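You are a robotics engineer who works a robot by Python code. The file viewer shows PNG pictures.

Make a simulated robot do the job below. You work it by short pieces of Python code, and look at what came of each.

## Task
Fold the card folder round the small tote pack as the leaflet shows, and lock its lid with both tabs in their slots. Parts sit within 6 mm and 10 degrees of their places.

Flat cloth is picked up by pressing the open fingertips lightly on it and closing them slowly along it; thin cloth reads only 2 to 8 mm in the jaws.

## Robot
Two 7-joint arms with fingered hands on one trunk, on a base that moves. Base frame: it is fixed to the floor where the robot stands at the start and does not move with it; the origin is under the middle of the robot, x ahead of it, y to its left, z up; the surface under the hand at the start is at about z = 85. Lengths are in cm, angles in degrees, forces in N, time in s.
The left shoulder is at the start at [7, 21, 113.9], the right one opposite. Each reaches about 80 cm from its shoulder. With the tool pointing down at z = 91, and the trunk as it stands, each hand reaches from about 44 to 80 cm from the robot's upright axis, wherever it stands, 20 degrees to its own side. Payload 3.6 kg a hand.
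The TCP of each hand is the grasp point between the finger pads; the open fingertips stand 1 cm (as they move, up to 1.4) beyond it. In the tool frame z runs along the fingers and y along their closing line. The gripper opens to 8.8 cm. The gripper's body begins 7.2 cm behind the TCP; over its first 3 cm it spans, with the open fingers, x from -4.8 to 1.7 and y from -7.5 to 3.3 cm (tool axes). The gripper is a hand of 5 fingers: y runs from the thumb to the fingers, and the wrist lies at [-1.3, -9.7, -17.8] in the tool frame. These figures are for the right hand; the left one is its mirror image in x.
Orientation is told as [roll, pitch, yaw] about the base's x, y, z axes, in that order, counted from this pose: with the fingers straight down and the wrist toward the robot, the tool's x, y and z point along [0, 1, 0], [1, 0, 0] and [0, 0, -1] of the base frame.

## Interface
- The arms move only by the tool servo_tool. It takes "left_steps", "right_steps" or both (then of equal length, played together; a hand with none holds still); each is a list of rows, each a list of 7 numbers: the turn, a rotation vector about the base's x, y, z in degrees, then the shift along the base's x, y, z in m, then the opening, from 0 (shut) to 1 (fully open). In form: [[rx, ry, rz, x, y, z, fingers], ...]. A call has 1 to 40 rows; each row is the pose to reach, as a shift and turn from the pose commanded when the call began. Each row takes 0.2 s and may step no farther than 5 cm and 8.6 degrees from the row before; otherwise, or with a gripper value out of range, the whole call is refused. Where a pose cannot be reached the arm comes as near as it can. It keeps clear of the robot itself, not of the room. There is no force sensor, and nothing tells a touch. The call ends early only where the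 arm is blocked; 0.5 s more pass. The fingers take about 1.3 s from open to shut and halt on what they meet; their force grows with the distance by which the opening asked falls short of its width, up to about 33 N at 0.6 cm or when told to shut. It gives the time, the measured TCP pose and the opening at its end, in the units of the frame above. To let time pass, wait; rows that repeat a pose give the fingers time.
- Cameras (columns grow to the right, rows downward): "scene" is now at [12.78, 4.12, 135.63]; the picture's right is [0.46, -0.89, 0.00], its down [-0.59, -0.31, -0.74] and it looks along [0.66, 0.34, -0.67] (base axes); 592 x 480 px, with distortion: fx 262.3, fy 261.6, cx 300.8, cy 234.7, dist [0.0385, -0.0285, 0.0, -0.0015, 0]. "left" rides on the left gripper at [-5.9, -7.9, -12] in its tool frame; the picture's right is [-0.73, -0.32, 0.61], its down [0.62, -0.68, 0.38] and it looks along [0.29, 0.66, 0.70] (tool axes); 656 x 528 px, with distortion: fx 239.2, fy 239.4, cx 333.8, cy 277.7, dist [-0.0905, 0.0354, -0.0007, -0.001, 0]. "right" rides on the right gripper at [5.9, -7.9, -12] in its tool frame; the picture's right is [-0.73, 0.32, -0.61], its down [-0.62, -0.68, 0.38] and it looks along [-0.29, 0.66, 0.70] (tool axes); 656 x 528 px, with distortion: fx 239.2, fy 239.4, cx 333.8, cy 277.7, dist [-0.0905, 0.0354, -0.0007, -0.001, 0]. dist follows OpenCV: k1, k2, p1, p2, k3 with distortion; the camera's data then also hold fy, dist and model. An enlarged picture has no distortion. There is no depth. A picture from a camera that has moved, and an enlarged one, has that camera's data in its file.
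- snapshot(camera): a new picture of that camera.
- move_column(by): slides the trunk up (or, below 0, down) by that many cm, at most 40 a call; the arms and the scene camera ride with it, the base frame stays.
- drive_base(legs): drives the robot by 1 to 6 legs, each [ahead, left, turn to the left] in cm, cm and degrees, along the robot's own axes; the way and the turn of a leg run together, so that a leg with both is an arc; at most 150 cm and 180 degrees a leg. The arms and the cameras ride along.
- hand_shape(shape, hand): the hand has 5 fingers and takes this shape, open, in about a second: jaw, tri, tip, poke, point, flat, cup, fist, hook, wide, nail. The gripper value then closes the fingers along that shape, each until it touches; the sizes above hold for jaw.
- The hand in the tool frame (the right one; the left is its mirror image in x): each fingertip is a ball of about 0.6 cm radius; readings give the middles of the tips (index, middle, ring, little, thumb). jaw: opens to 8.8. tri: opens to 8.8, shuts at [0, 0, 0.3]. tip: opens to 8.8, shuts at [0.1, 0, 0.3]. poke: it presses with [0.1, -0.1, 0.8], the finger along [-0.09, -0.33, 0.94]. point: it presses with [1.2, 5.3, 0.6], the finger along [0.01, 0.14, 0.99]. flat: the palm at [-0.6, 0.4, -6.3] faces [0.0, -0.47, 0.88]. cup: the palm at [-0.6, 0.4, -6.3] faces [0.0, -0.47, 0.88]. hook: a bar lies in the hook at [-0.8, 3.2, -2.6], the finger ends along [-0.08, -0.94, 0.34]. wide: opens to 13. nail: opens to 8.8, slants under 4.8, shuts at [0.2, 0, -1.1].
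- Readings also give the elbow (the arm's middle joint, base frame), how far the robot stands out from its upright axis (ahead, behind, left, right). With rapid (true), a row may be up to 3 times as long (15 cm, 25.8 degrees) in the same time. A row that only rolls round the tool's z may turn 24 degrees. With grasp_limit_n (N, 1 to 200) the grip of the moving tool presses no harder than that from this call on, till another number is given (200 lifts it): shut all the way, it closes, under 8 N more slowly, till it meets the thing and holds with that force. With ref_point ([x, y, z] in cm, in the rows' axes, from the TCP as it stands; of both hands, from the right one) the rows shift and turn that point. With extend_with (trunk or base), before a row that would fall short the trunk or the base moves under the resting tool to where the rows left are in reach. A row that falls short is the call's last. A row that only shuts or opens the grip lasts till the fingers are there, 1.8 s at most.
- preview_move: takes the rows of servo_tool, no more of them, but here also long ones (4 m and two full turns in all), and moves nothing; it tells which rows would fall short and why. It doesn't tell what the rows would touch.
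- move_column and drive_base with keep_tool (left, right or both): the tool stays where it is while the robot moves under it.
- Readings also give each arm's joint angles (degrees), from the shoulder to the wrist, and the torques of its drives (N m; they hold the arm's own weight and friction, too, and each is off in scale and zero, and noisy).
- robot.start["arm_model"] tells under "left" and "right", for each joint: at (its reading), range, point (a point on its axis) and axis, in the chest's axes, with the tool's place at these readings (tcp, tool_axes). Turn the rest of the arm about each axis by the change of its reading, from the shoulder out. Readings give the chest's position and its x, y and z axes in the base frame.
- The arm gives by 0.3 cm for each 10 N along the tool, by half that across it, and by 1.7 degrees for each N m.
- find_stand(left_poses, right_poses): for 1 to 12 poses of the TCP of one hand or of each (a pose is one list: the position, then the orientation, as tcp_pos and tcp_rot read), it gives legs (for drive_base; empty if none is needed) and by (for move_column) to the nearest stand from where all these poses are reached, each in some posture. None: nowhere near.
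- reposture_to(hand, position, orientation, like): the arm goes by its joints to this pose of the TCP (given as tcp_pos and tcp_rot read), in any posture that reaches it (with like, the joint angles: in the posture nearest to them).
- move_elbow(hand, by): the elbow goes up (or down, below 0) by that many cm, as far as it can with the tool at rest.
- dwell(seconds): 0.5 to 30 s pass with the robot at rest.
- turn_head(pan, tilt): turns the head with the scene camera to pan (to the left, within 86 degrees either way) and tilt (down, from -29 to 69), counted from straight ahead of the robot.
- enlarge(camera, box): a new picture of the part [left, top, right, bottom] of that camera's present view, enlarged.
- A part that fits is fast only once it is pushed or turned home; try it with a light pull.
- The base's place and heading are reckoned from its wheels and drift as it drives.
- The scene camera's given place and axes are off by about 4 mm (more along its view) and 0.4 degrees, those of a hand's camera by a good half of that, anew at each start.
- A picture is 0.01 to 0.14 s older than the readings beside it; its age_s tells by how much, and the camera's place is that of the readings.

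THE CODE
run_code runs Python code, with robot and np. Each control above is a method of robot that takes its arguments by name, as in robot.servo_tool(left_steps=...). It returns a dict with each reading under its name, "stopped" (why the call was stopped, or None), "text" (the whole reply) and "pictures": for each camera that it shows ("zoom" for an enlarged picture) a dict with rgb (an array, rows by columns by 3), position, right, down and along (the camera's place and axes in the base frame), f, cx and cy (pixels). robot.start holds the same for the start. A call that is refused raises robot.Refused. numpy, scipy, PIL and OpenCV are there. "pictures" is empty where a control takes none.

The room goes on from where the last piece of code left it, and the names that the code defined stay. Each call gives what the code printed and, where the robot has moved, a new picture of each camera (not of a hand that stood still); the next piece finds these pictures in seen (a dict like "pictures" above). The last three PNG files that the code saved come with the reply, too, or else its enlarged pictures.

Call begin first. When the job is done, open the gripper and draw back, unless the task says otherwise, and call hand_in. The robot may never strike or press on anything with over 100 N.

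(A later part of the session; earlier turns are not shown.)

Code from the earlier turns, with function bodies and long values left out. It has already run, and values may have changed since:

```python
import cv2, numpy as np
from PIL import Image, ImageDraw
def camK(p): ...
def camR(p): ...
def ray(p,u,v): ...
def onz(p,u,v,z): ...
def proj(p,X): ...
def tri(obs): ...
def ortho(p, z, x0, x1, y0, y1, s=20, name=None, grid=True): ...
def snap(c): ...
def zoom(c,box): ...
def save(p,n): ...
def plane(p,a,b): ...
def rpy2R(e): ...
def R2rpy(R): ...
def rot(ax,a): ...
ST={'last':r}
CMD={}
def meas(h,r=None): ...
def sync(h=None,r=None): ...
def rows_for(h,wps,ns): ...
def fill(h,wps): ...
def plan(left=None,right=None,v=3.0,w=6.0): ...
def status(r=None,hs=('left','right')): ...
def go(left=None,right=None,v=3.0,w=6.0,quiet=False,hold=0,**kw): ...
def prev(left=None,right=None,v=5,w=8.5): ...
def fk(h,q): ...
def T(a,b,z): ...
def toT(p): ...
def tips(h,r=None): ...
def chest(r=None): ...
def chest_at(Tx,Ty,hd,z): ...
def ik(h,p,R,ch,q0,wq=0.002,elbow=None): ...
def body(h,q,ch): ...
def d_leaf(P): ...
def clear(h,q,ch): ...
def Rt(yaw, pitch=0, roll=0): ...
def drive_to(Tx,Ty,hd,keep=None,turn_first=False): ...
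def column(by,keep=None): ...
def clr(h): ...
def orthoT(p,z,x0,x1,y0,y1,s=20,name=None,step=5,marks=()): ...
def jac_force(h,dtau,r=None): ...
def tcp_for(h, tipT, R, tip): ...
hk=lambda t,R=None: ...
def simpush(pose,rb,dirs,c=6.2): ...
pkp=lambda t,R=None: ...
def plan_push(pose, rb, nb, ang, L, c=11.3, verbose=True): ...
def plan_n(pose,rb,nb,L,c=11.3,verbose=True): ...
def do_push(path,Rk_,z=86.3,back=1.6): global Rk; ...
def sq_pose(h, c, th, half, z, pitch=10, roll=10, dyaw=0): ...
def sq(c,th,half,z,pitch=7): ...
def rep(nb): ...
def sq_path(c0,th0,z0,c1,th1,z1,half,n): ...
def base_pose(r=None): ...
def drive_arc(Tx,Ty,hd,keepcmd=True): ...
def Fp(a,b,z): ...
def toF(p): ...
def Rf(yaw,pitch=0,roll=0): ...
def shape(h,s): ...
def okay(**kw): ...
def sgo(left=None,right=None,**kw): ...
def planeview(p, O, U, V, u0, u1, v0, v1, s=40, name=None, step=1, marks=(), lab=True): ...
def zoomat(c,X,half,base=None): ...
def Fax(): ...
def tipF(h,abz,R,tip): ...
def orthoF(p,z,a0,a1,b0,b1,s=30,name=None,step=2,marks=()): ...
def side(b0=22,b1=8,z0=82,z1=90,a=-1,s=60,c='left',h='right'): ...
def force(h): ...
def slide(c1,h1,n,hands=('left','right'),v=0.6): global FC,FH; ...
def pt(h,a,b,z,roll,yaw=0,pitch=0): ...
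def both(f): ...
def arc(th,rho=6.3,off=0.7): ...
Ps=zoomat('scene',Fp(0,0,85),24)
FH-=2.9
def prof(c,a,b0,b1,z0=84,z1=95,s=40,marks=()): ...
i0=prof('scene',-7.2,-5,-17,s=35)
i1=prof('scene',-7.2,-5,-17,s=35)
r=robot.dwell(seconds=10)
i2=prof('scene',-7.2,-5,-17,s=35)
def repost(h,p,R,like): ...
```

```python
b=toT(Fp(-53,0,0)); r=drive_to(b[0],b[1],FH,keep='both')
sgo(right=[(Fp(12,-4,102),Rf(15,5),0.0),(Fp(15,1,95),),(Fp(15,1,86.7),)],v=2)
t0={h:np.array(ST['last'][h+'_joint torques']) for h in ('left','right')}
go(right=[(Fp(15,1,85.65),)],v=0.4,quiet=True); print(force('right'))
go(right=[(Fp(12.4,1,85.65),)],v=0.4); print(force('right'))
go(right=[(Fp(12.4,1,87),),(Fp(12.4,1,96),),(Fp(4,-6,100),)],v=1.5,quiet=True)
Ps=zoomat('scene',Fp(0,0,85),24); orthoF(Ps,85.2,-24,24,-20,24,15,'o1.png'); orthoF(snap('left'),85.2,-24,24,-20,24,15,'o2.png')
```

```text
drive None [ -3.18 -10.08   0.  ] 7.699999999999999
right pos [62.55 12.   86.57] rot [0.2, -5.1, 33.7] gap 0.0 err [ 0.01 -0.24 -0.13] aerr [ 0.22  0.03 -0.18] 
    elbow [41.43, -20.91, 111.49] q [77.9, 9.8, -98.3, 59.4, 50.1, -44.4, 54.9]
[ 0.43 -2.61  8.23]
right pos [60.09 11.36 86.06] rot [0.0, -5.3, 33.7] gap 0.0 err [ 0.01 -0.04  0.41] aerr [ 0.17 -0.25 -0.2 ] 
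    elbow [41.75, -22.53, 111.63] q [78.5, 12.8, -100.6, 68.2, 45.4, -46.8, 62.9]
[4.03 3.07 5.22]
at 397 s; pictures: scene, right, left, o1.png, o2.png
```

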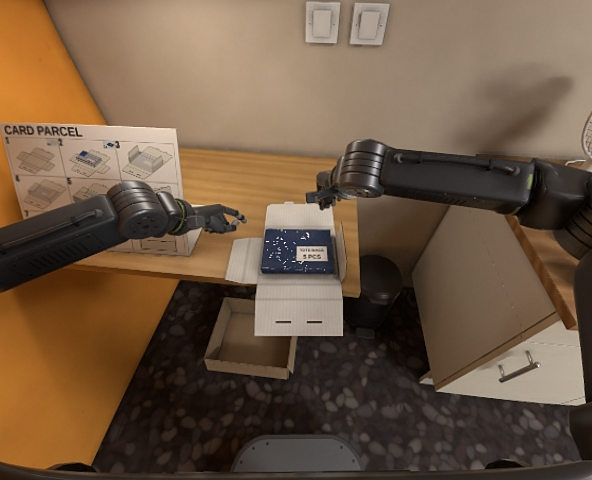

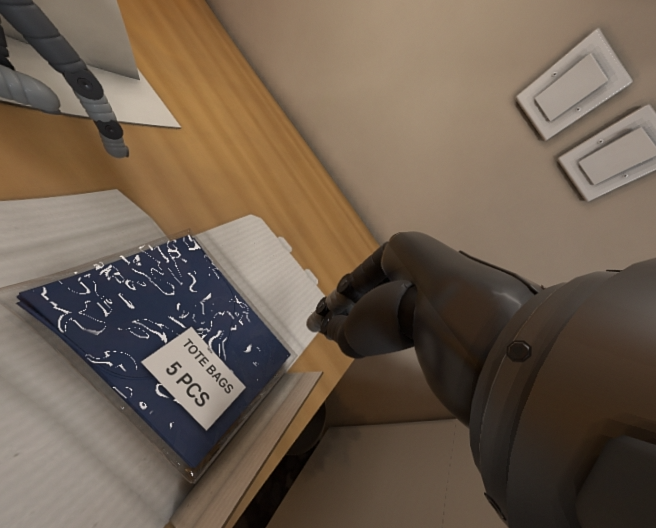

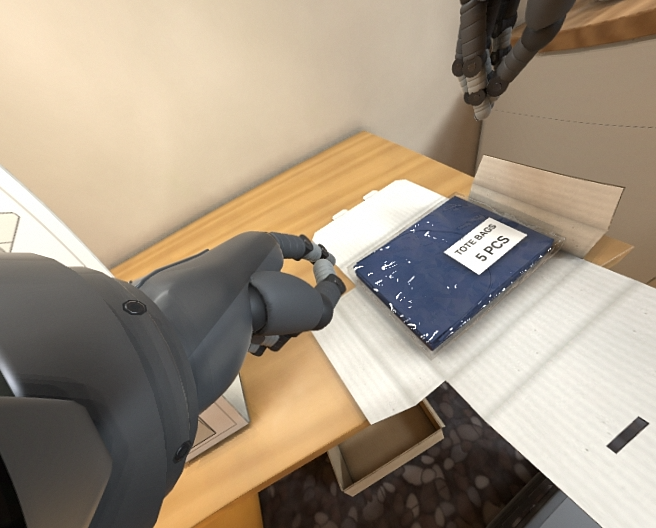

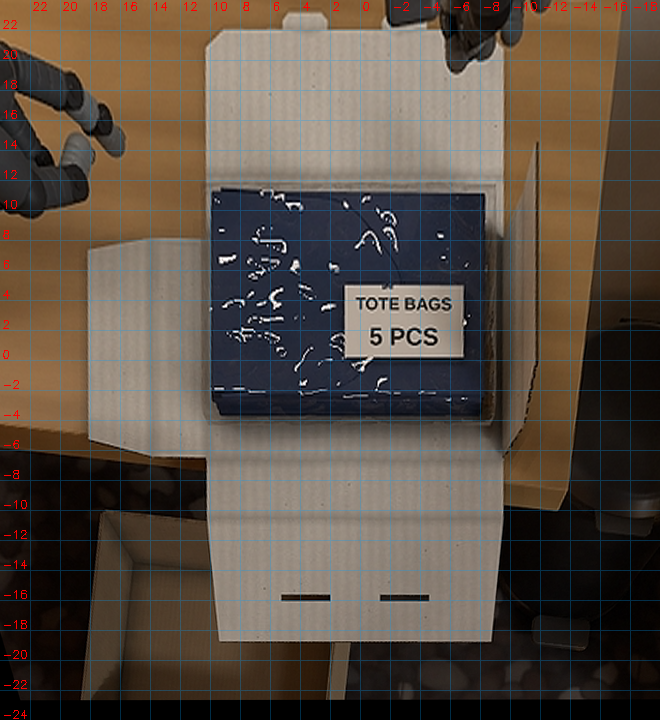

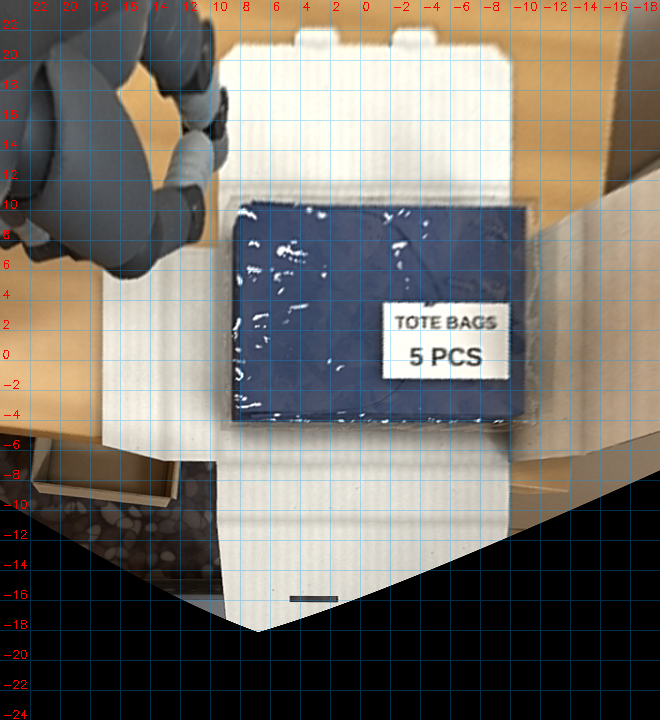

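```python
FC=toT(Fp(0.2,-0.2,0))[:2]
sgo(left=[pt('left',9,12.5,92,10,-10),pt('left',9,12.5,86.5,10,-10)],v=2); print(clr('left'))
t0={h:np.array(ST['last'][h+'_joint torques']) for h in ('left','right')}
for zz in (85.9,85.7,85.5):
    go(left=[pt('left',9,12.5,zz,10,-10)],quiet=True); print(zz,force('left'),toF(tips('left'))[0])
go(left=[pt('left',4.8,12.5,zz,10,-10)],v=0.4); print(force('left'),toF(tips('left'))[0])
go(left=[pt('left',5.5,12.5,zz,10,-10),pt('left',5.5,12.5,92,10,-10),pt('left',0,16,97,25,-10)],v=2,quiet=True)
Pl=snap('left'); Pr=snap('right')
Image.fromarray(np.vstack([np.hstack([orthoF(p,z_,-14,14,-14,20,18) for p in (Pl,Pr)]) for z_ in (85.25,87.8)])).save('o1.png')
```

```text
left pos [47.97 21.43 86.43] rot [-9.9, 0.1, 8.8] gap 0.0 err [-0.03  0.12  0.12] aerr [ 0.08  0.11 -0.1 ] 
    elbow [12.15, 37.27, 108.61] q [64.1, 46.4, -81.5, 98.5, 47.8, -50.2, 54.9]
[ 6.73 39.04 14.1 ]
85.9 [ 3.37 -0.87 -1.88] [ 9.13 12.56 86.01]
85.7 [ 0.44 -0.24 -0.07] [ 9.1  12.61 85.78]
85.5 [ 0.03 -0.18  0.08] [ 9.07 12.48 85.64]
left pos [44.08 20.22 85.4 ] rot [-9.9, 0.0, 8.8] gap 8.08 err [0.06 0.27 0.09] aerr [ 0.1   0.02 -0.1 ] 
    elbow [9.34, 38.18, 108.56] q [61.5, 51.1, -82.8, 107.8, 41.7, -51.3, 61.7]
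[ 5.7  -0.9  -2.53] [ 4.84 12.71 85.64]
at 406 s; pictures: scene, left, o1.png
```

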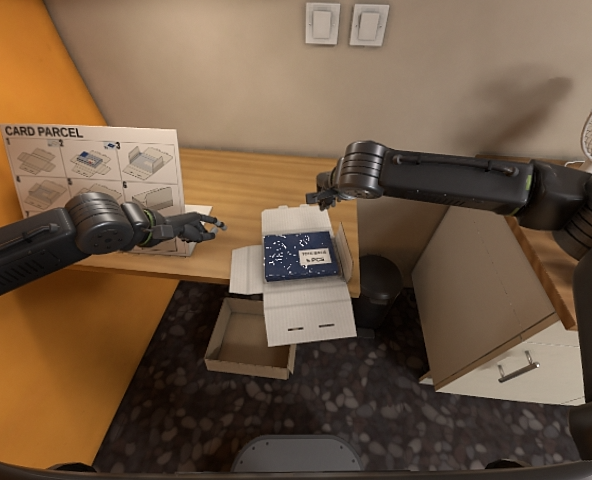

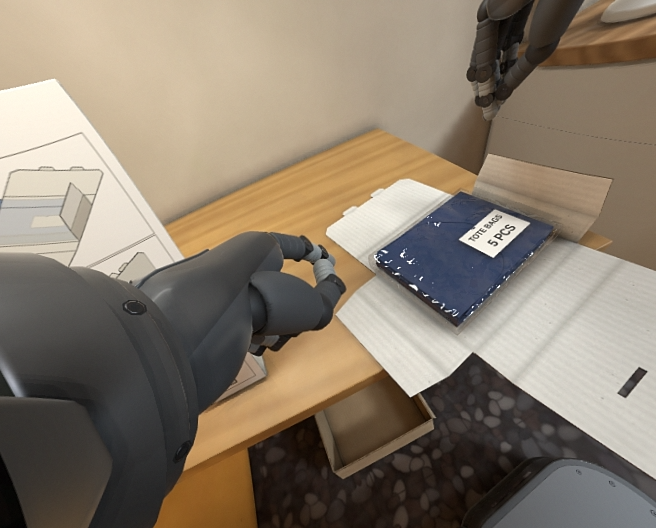

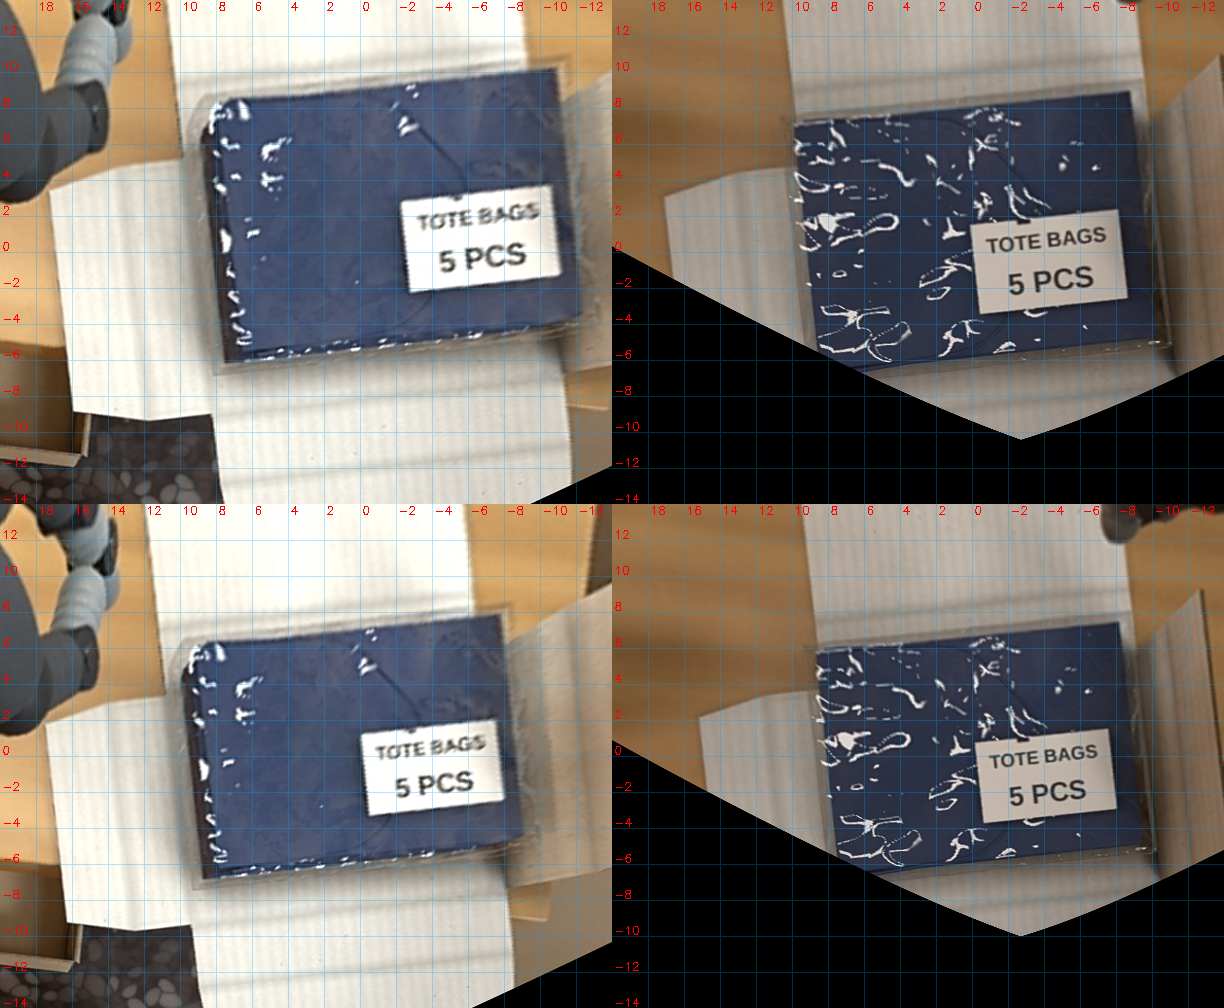

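```python
FC=toT(Fp(-1.1,-0.65,0))[:2]; FH+=6.0
sgo(right=[(Fp(-2,-22,102),Rf(10,5,15))],v=3,quiet=True)
sgo(left=[pt('left',10.5,4,95,10,-25,-8),pt('left',10.5,0.2,92,10,-25,-8),pt('left',10.5,0.2,86.6,10,-25,-8)],v=2); print(clr('left'))
go(left=[pt('left',7.6,0.2,86.6,10,-25,-8)],v=0.4); print(toF(tips('left'))[0])
Ps=zoomat('scene',Fp(0,0,85),16); Pl=snap('left'); Pr=snap('right')
Image.fromarray(np.vstack([np.hstack([orthoF(p,z_,-14,14,-14,14,18) for p in (Pl,Pr,Ps)]) for z_ in (85.25,87.85)])).save('o1.png')
```

```text
left pos [52.45 11.32 87.32] rot [-10.0, 8.1, -0.4] gap 8.08 err [0.18 0.28 0.17] aerr [ 0.   0.1 -0.3] 
    elbow [20.16, 30.95, 109.55] q [69.6, 27.2, -83.5, 83.9, 59.6, -57.0, 45.2]
[13.98 35.92 16.08]
left pos [49.81  9.95 87.21] rot [-10.0, 8.0, -0.3] gap 8.08 err [0.17 0.13 0.06] aerr [-0.   0.  -0.2] 
    elbow [19.14, 31.78, 108.77] q [68.2, 29.8, -83.8, 92.0, 55.5, -59.0, 51.2]
[ 7.8   0.29 86.67]
at 414 s; pictures: scene, right, left, o1.png
```

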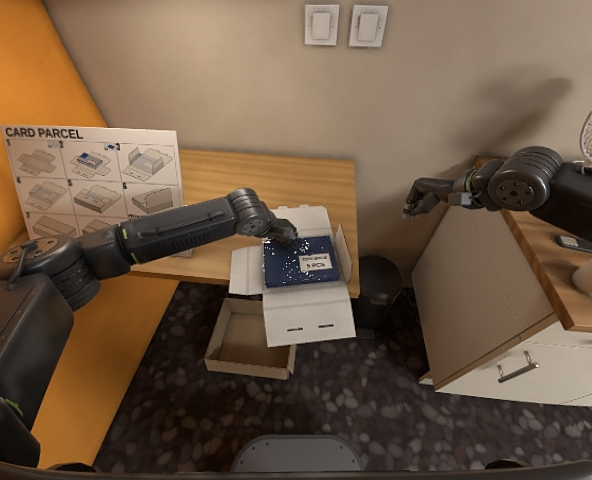

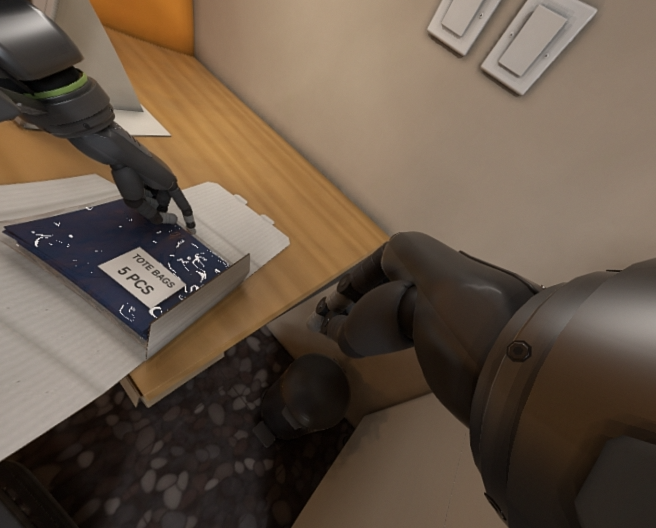

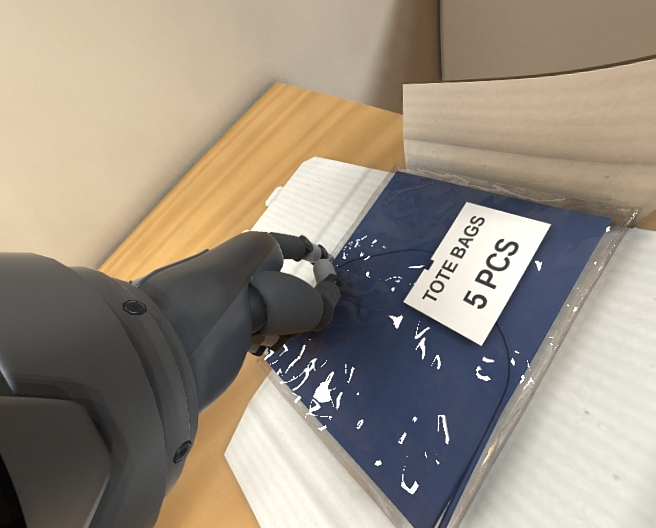

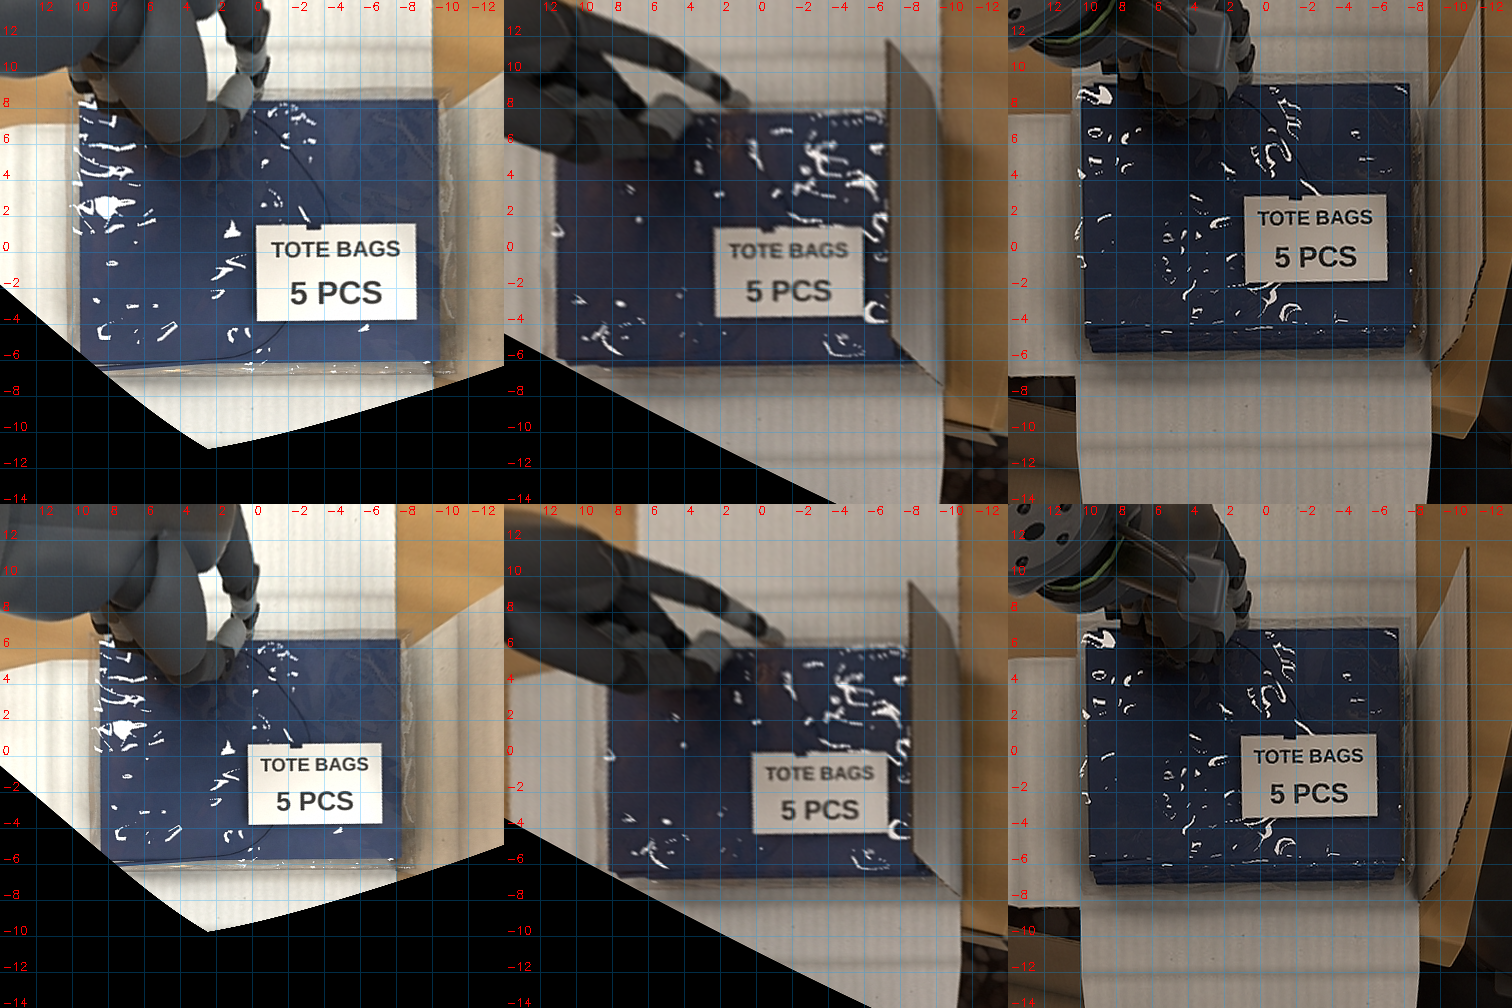

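```python
go(left=[pt('left',7.2,0.2,86.6,10,-25,-8)],v=0.2,quiet=True); print(toF(tips('left'))[0])
sgo(left=[pt('left',8.2,0.2,86.6,10,-25,-8),pt('left',8.2,0.2,93,10,-25,-8),pt('left',-3,18,95,35),pt('left',-5,21,93,60),pt('left',-5.2,21,90,72)],v=2.5); print(clr('left'))
RR=Rf(35,0,0)
sgo(right=[(Fp(0,-6,101),RR,0.6),(Fp(0,1,95),),(Fp(0,1,89.6),)],v=2)
Ps=zoomat('scene',Fp(-2,10,85),12); orthoF(Ps,85.2,-14,10,-2,24,25,'o1.png',marks=tips('left')[:1])
print(toT(Fp(-5,16.3,85)),toT(Fp(-6.5,16.3,85)))
```

```text
[ 7.24  0.53 86.72]
left pos [29.74 20.34 88.98] rot [-72.0, -0.1, 24.7] gap 8.08 err [0.14 0.06 0.04] aerr [ 0.04 -0.09 -0.2 ] 
    elbow [-13.69, 34.75, 103.72] q [-24.5, 60.3, -10.3, 117.2, -37.0, 15.7, 158.6]
[10.91 58.23 99.  ]
right pos [47.85  6.29 89.68] rot [-0.2, 0.2, 59.9] gap 5.18 err [0.17 0.04 0.08] aerr [-0.27 -0.07  0.  ] 
    elbow [42.42, -31.65, 113.69] q [80.5, 29.9, -98.3, 102.3, 53.5, -49.9, 44.7]
[39.56 10.34 85.  ] [38.1   9.99 85.  ]
at 426 s; pictures: scene, right, left, o1.png
```

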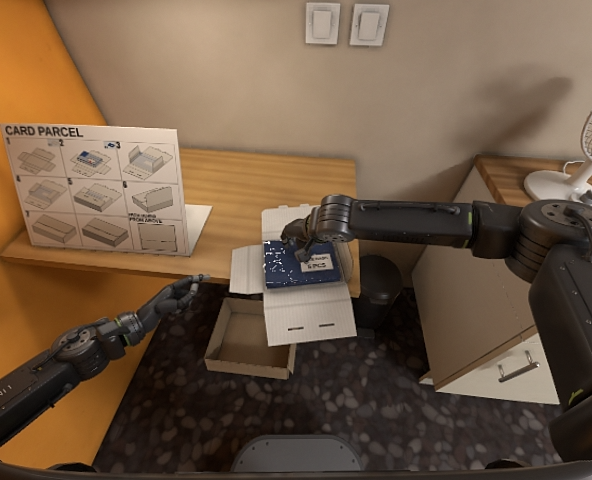

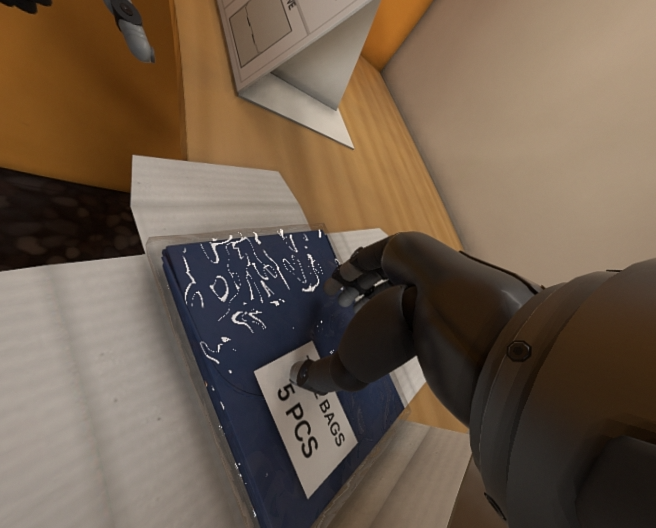

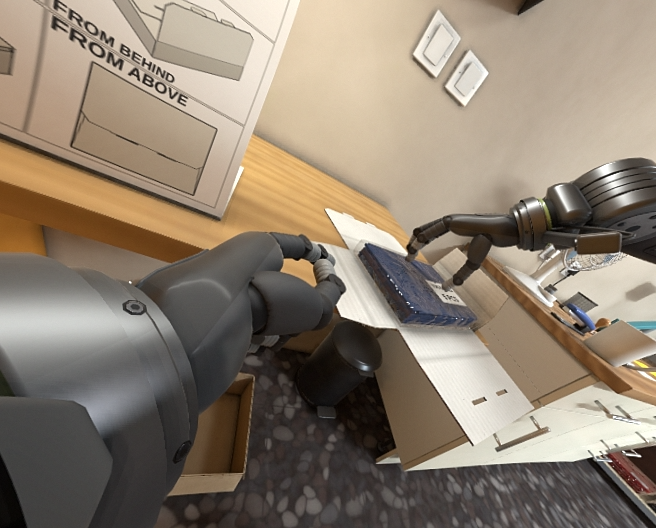

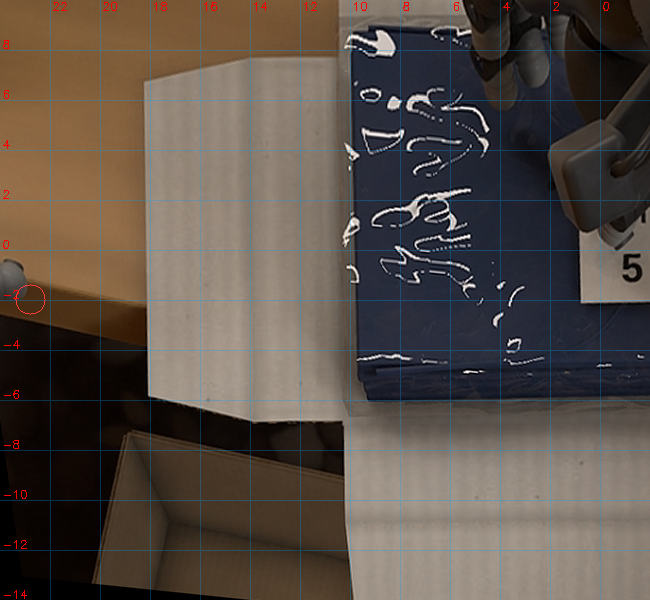

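```python
repost('left',*pt('left',-4,22,95,50),[45,65,-65,110,100,-20,25])
sgo(left=[pt('left',0,14,91,35),pt('left',0,11.5,86.9,35)],v=2); print(clr('left'))
go(left=[pt('left',0,10.05,86.9,35)],v=0.25,quiet=True); print(toF(tips('left'))[0])
go(left=[pt('left',0,11.5,86.9,35),pt('left',-3,16,92,45)],v=1.5,quiet=True)
Ps=zoomat('scene',Fp(0,0,85),14); Pl=snap('left'); Pr=snap('right')
Image.fromarray(np.vstack([np.hstack([orthoF(p,z_,-12,12,-14,14,18) for p in (Pl,Pr,Ps)]) for z_ in (85.25,87.85)])).save('o1.png')
print(okay(left=[pt('left',-4.6,21,91,60),pt('left',-4.6,20,83.6,70),pt('left',-4.6,16.2,83.6,70)]+[pt('left',-4.6,*arc(th),70-th/6) for th in range(0,111,10)]))
```

```text
None
left pos [30.04 22.23 94.08] rot [-50.0, 0.0, 25.2] gap 8.08 err [0. 0. 0.] aerr [0. 0. 0.] 
    elbow [-14.0, 35.93, 105.01] q [-26.6, 62.2, 7.9, 133.0, 66.2, -33.5, 53.2]
left pos [38.29 14.22 86.36] rot [-34.9, 0.1, 24.6] gap 8.08 err [ 0.22 -0.15  0.1 ] aerr [ 0.05  0.13 -0.3 ] 
    elbow [-2.08, 30.11, 94.36] q [6.3, 38.7, -28.0, 124.2, 28.6, -57.8, 62.1]
[12.56 51.07 99.  ]
[-0.06  9.88 87.1 ]
True
at 433 s; pictures: scene, left, o1.png
```

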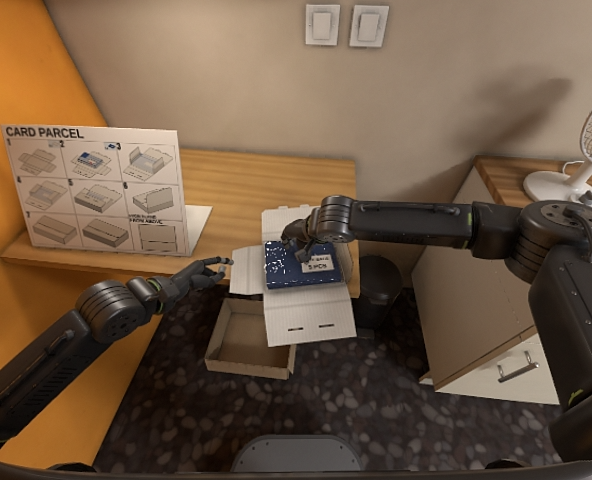

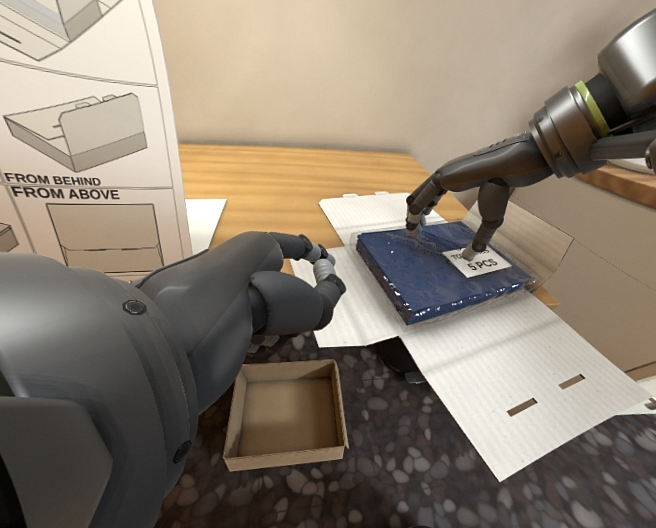

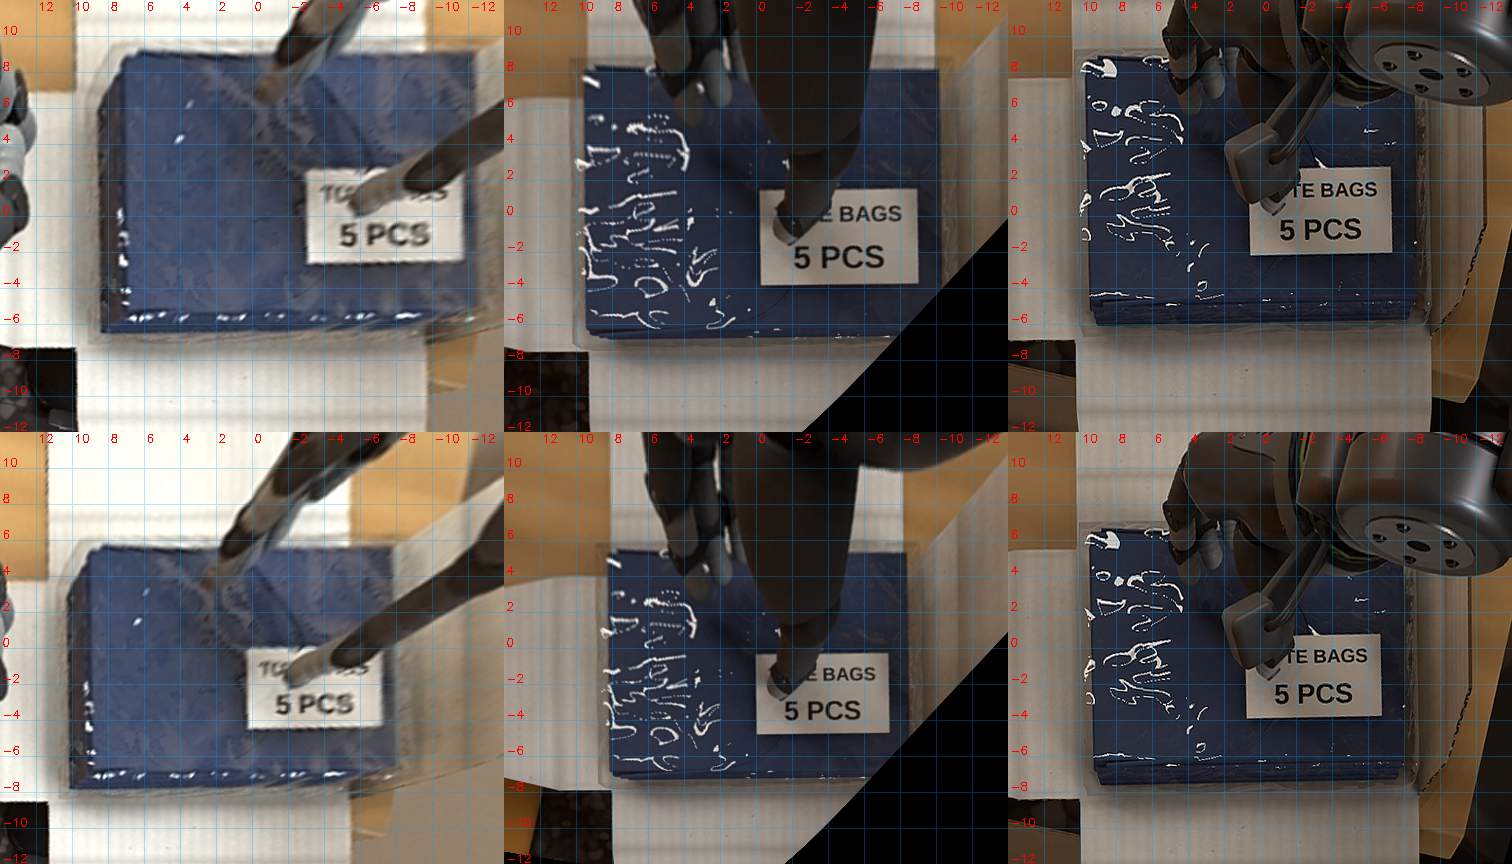

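```python
t0={h:np.array(ST['last'][h+'_joint torques']) for h in ('left','right')}
for zz in (89.1,88.8,88.6,88.4):
    go(right=[(Fp(0,1,zz),)],quiet=True); F=force('right'); print(zz,F,tips('right')[:,2])
    if F[2]>5.5: break
sgo(left=[pt('left',-4.6,21,91,60),pt('left',-4.6,20,83.6,70)],v=1.5,quiet=True)
sgo(left=[pt('left',-4.6,16.2,83.6,70)],v=1.0)
sgo(left=[pt('left',-4.6+max(0,th-50)*0.06,*arc(th),70-th/6) for th in range(0,111,5)],v=0.6); print(force('right'))
i1=prof('scene',-7.2,17,5,s=35)
r=robot.dwell(seconds=20)
sgo(left=[pt('left',-1,*arc(th),52) for th in range(100,54,-10)],v=1.0,quiet=True)
i2=prof('scene',-7.2,17,5,s=35); i3=prof('scene',-7.2,-5,-17,s=35)
Image.fromarray(np.hstack([i1,i2,i3])).save('a1.png')
```

```text
89.1 [0.27 0.64 0.33] [88.96 88.89 89.28 90.23 88.95]
88.8 [0.39 2.28 1.67] [88.73 88.67 89.05 90.01 88.72]
88.6 [ 0.08 -0.62  6.24] [88.7  88.63 89.02 89.97 88.65]
left pos [32.13 16.11 82.71] rot [-70.1, 0.2, 24.7] gap 8.08 err [-0.02 -0.1   0.15] aerr [-0.17  0.14 -0.2 ] 
    elbow [-11.99, 28.26, 95.41] q [-17.7, 41.0, -14.7, 109.4, 106.8, -21.7, -1.7]
left pos [38.5  10.76 90.53] rot [-51.8, -0.1, 24.9] gap 0.0 err [-0.04 -0.22  0.09] aerr [-0.08 -0.15 -0.  ] 
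    elbow [-3.97, 27.4, 93.05] q [0.7, 33.7, -21.5, 126.7, 36.5, -49.5, 61.5]
[ 0.52 -0.88  5.88]
at 470 s; pictures: scene, right, left, a1.png
```

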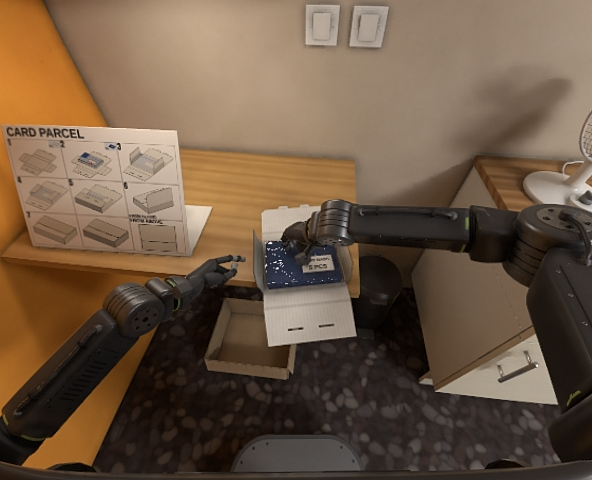

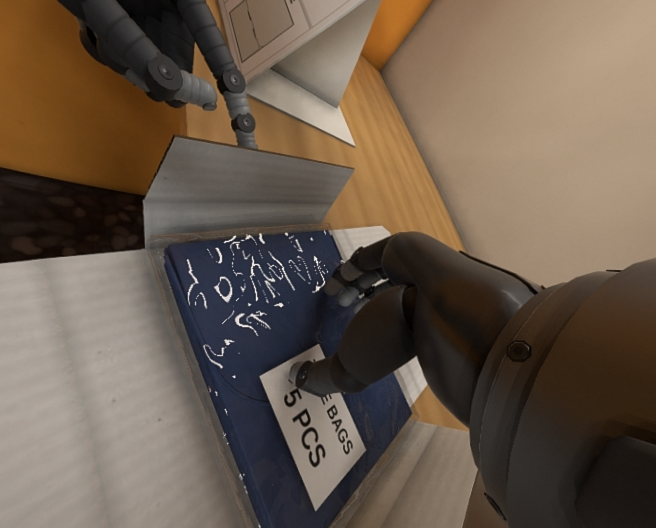

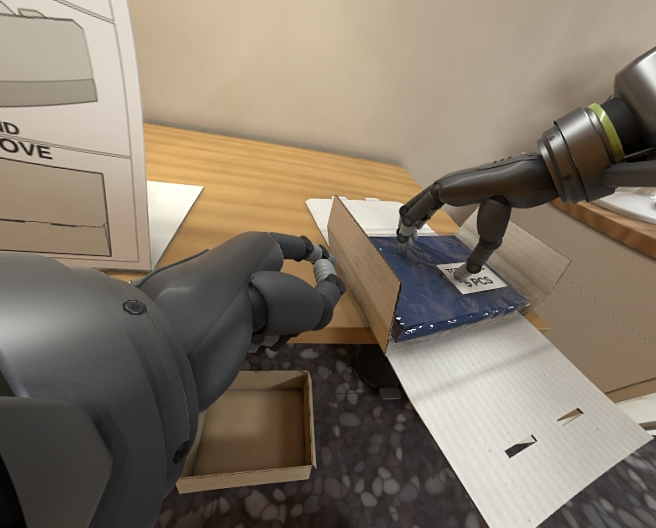

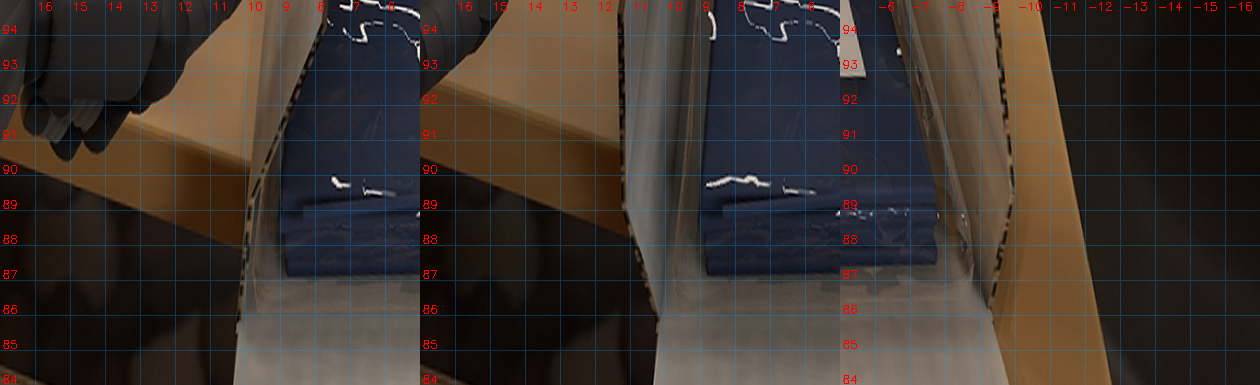

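```python
def leaf(p,y0,y1,s0,s1,sc=60,name=None):
    O=T(47.2,0,85.3); U=T(0,1,0); V=T(13.6,0,27.0); V/=np.linalg.norm(V)
    return planeview(p,O,U,V,y0,y1,s0,s1,sc,name,step=100)
Z=zoom('left',[20,85,135,185]); save(Z,'a1.png')
Z=zoom('scene',[30,200,130,255]); save(Z,'a2.png')
Z=zoom('scene',[120,180,190,255]); save(Z,'a3.png')
```

```text
at 470 s; pictures: a1.png, a2.png, a3.png
```

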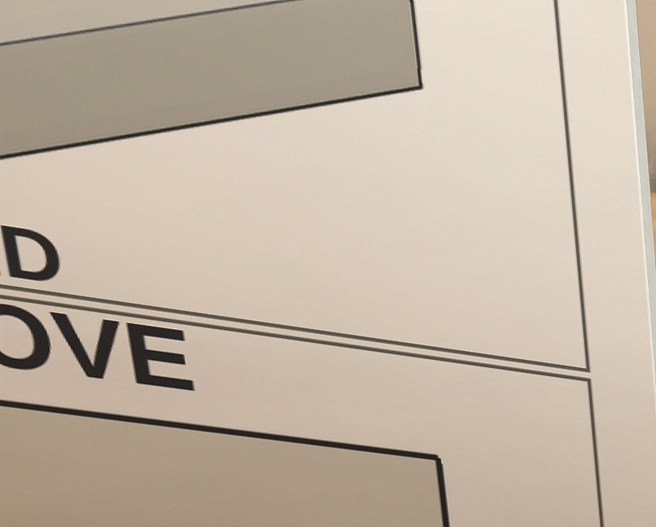

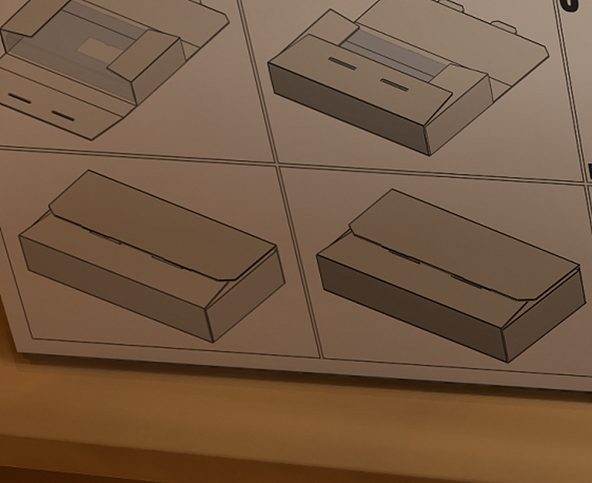

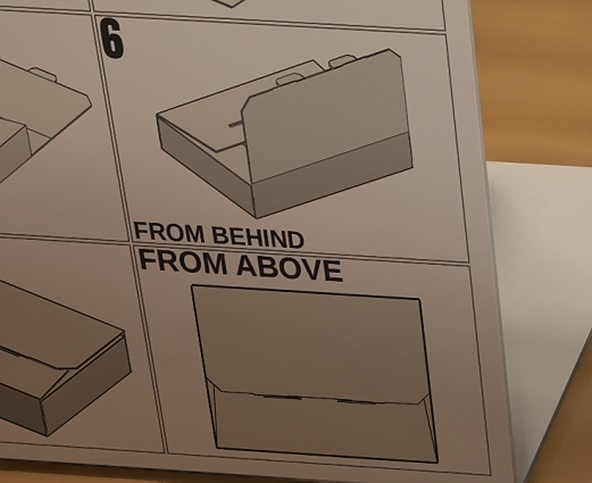

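```python
sgo(left=[pt('left',-4,20,95,45),(T(30,40,100),Rt(15,20,-10)),(T(33,52,97),Rt(15,25,0))],v=3); print(clr('left'))
Pl=snap('left'); leaf(Pl,68,24,0,31,22,'a1.png')
```

```text
left pos [22.29 57.25 97.05] rot [0.1, -24.7, 26.3] gap 0.0 err [ 0.32 -0.29  0.05] aerr [-0.05  0.31 -0.16] 
    elbow [-16.94, 34.59, 106.48] q [-38.4, 58.6, 45.1, 103.4, 69.9, -35.6, -3.5]
[16.51 59.47 99.  ]
at 474 s; pictures: scene, left, a1.png
```

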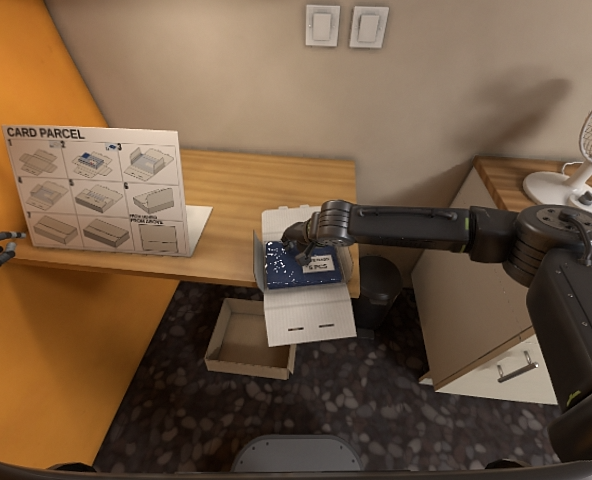

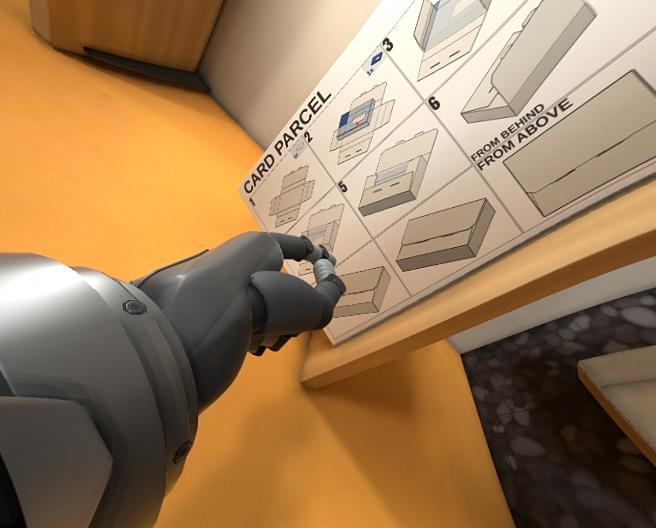

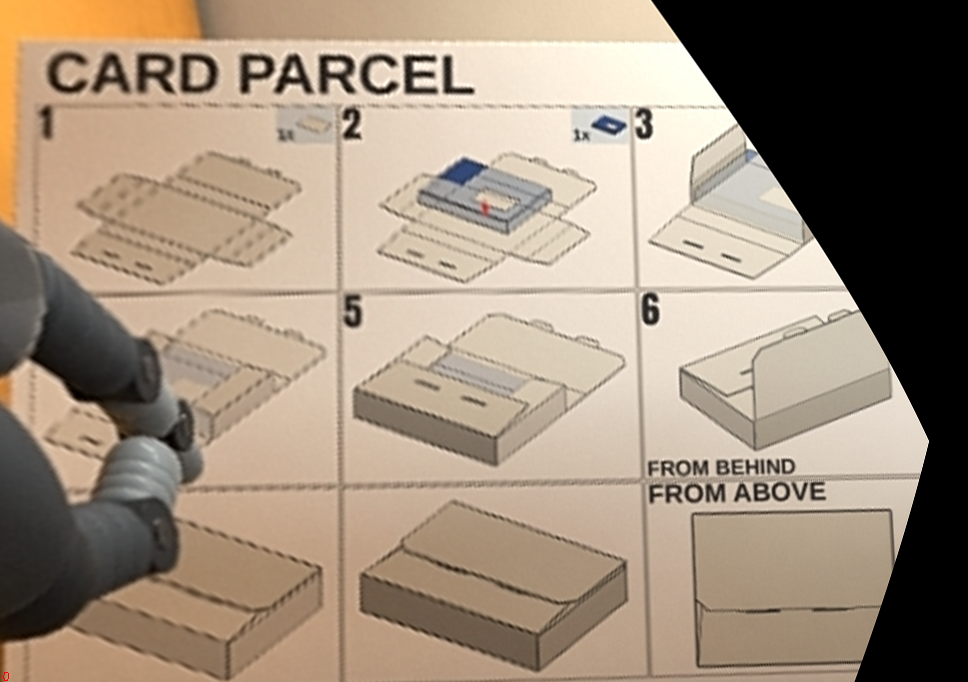

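```python
Z=zoom('left',[390,185,500,285]); leaf(Z,53,38,0,9,70,'a1.png')
Z=zoom('left',[495,65,656,220]); leaf(Z,39,26,0,9,70,'a2.png')
Z=zoom('left',[450,0,600,130]); leaf(Z,39,26,8.5,18,70,'a3.png')
```

```text
at 474 s; pictures: a1.png, a2.png, a3.png
```

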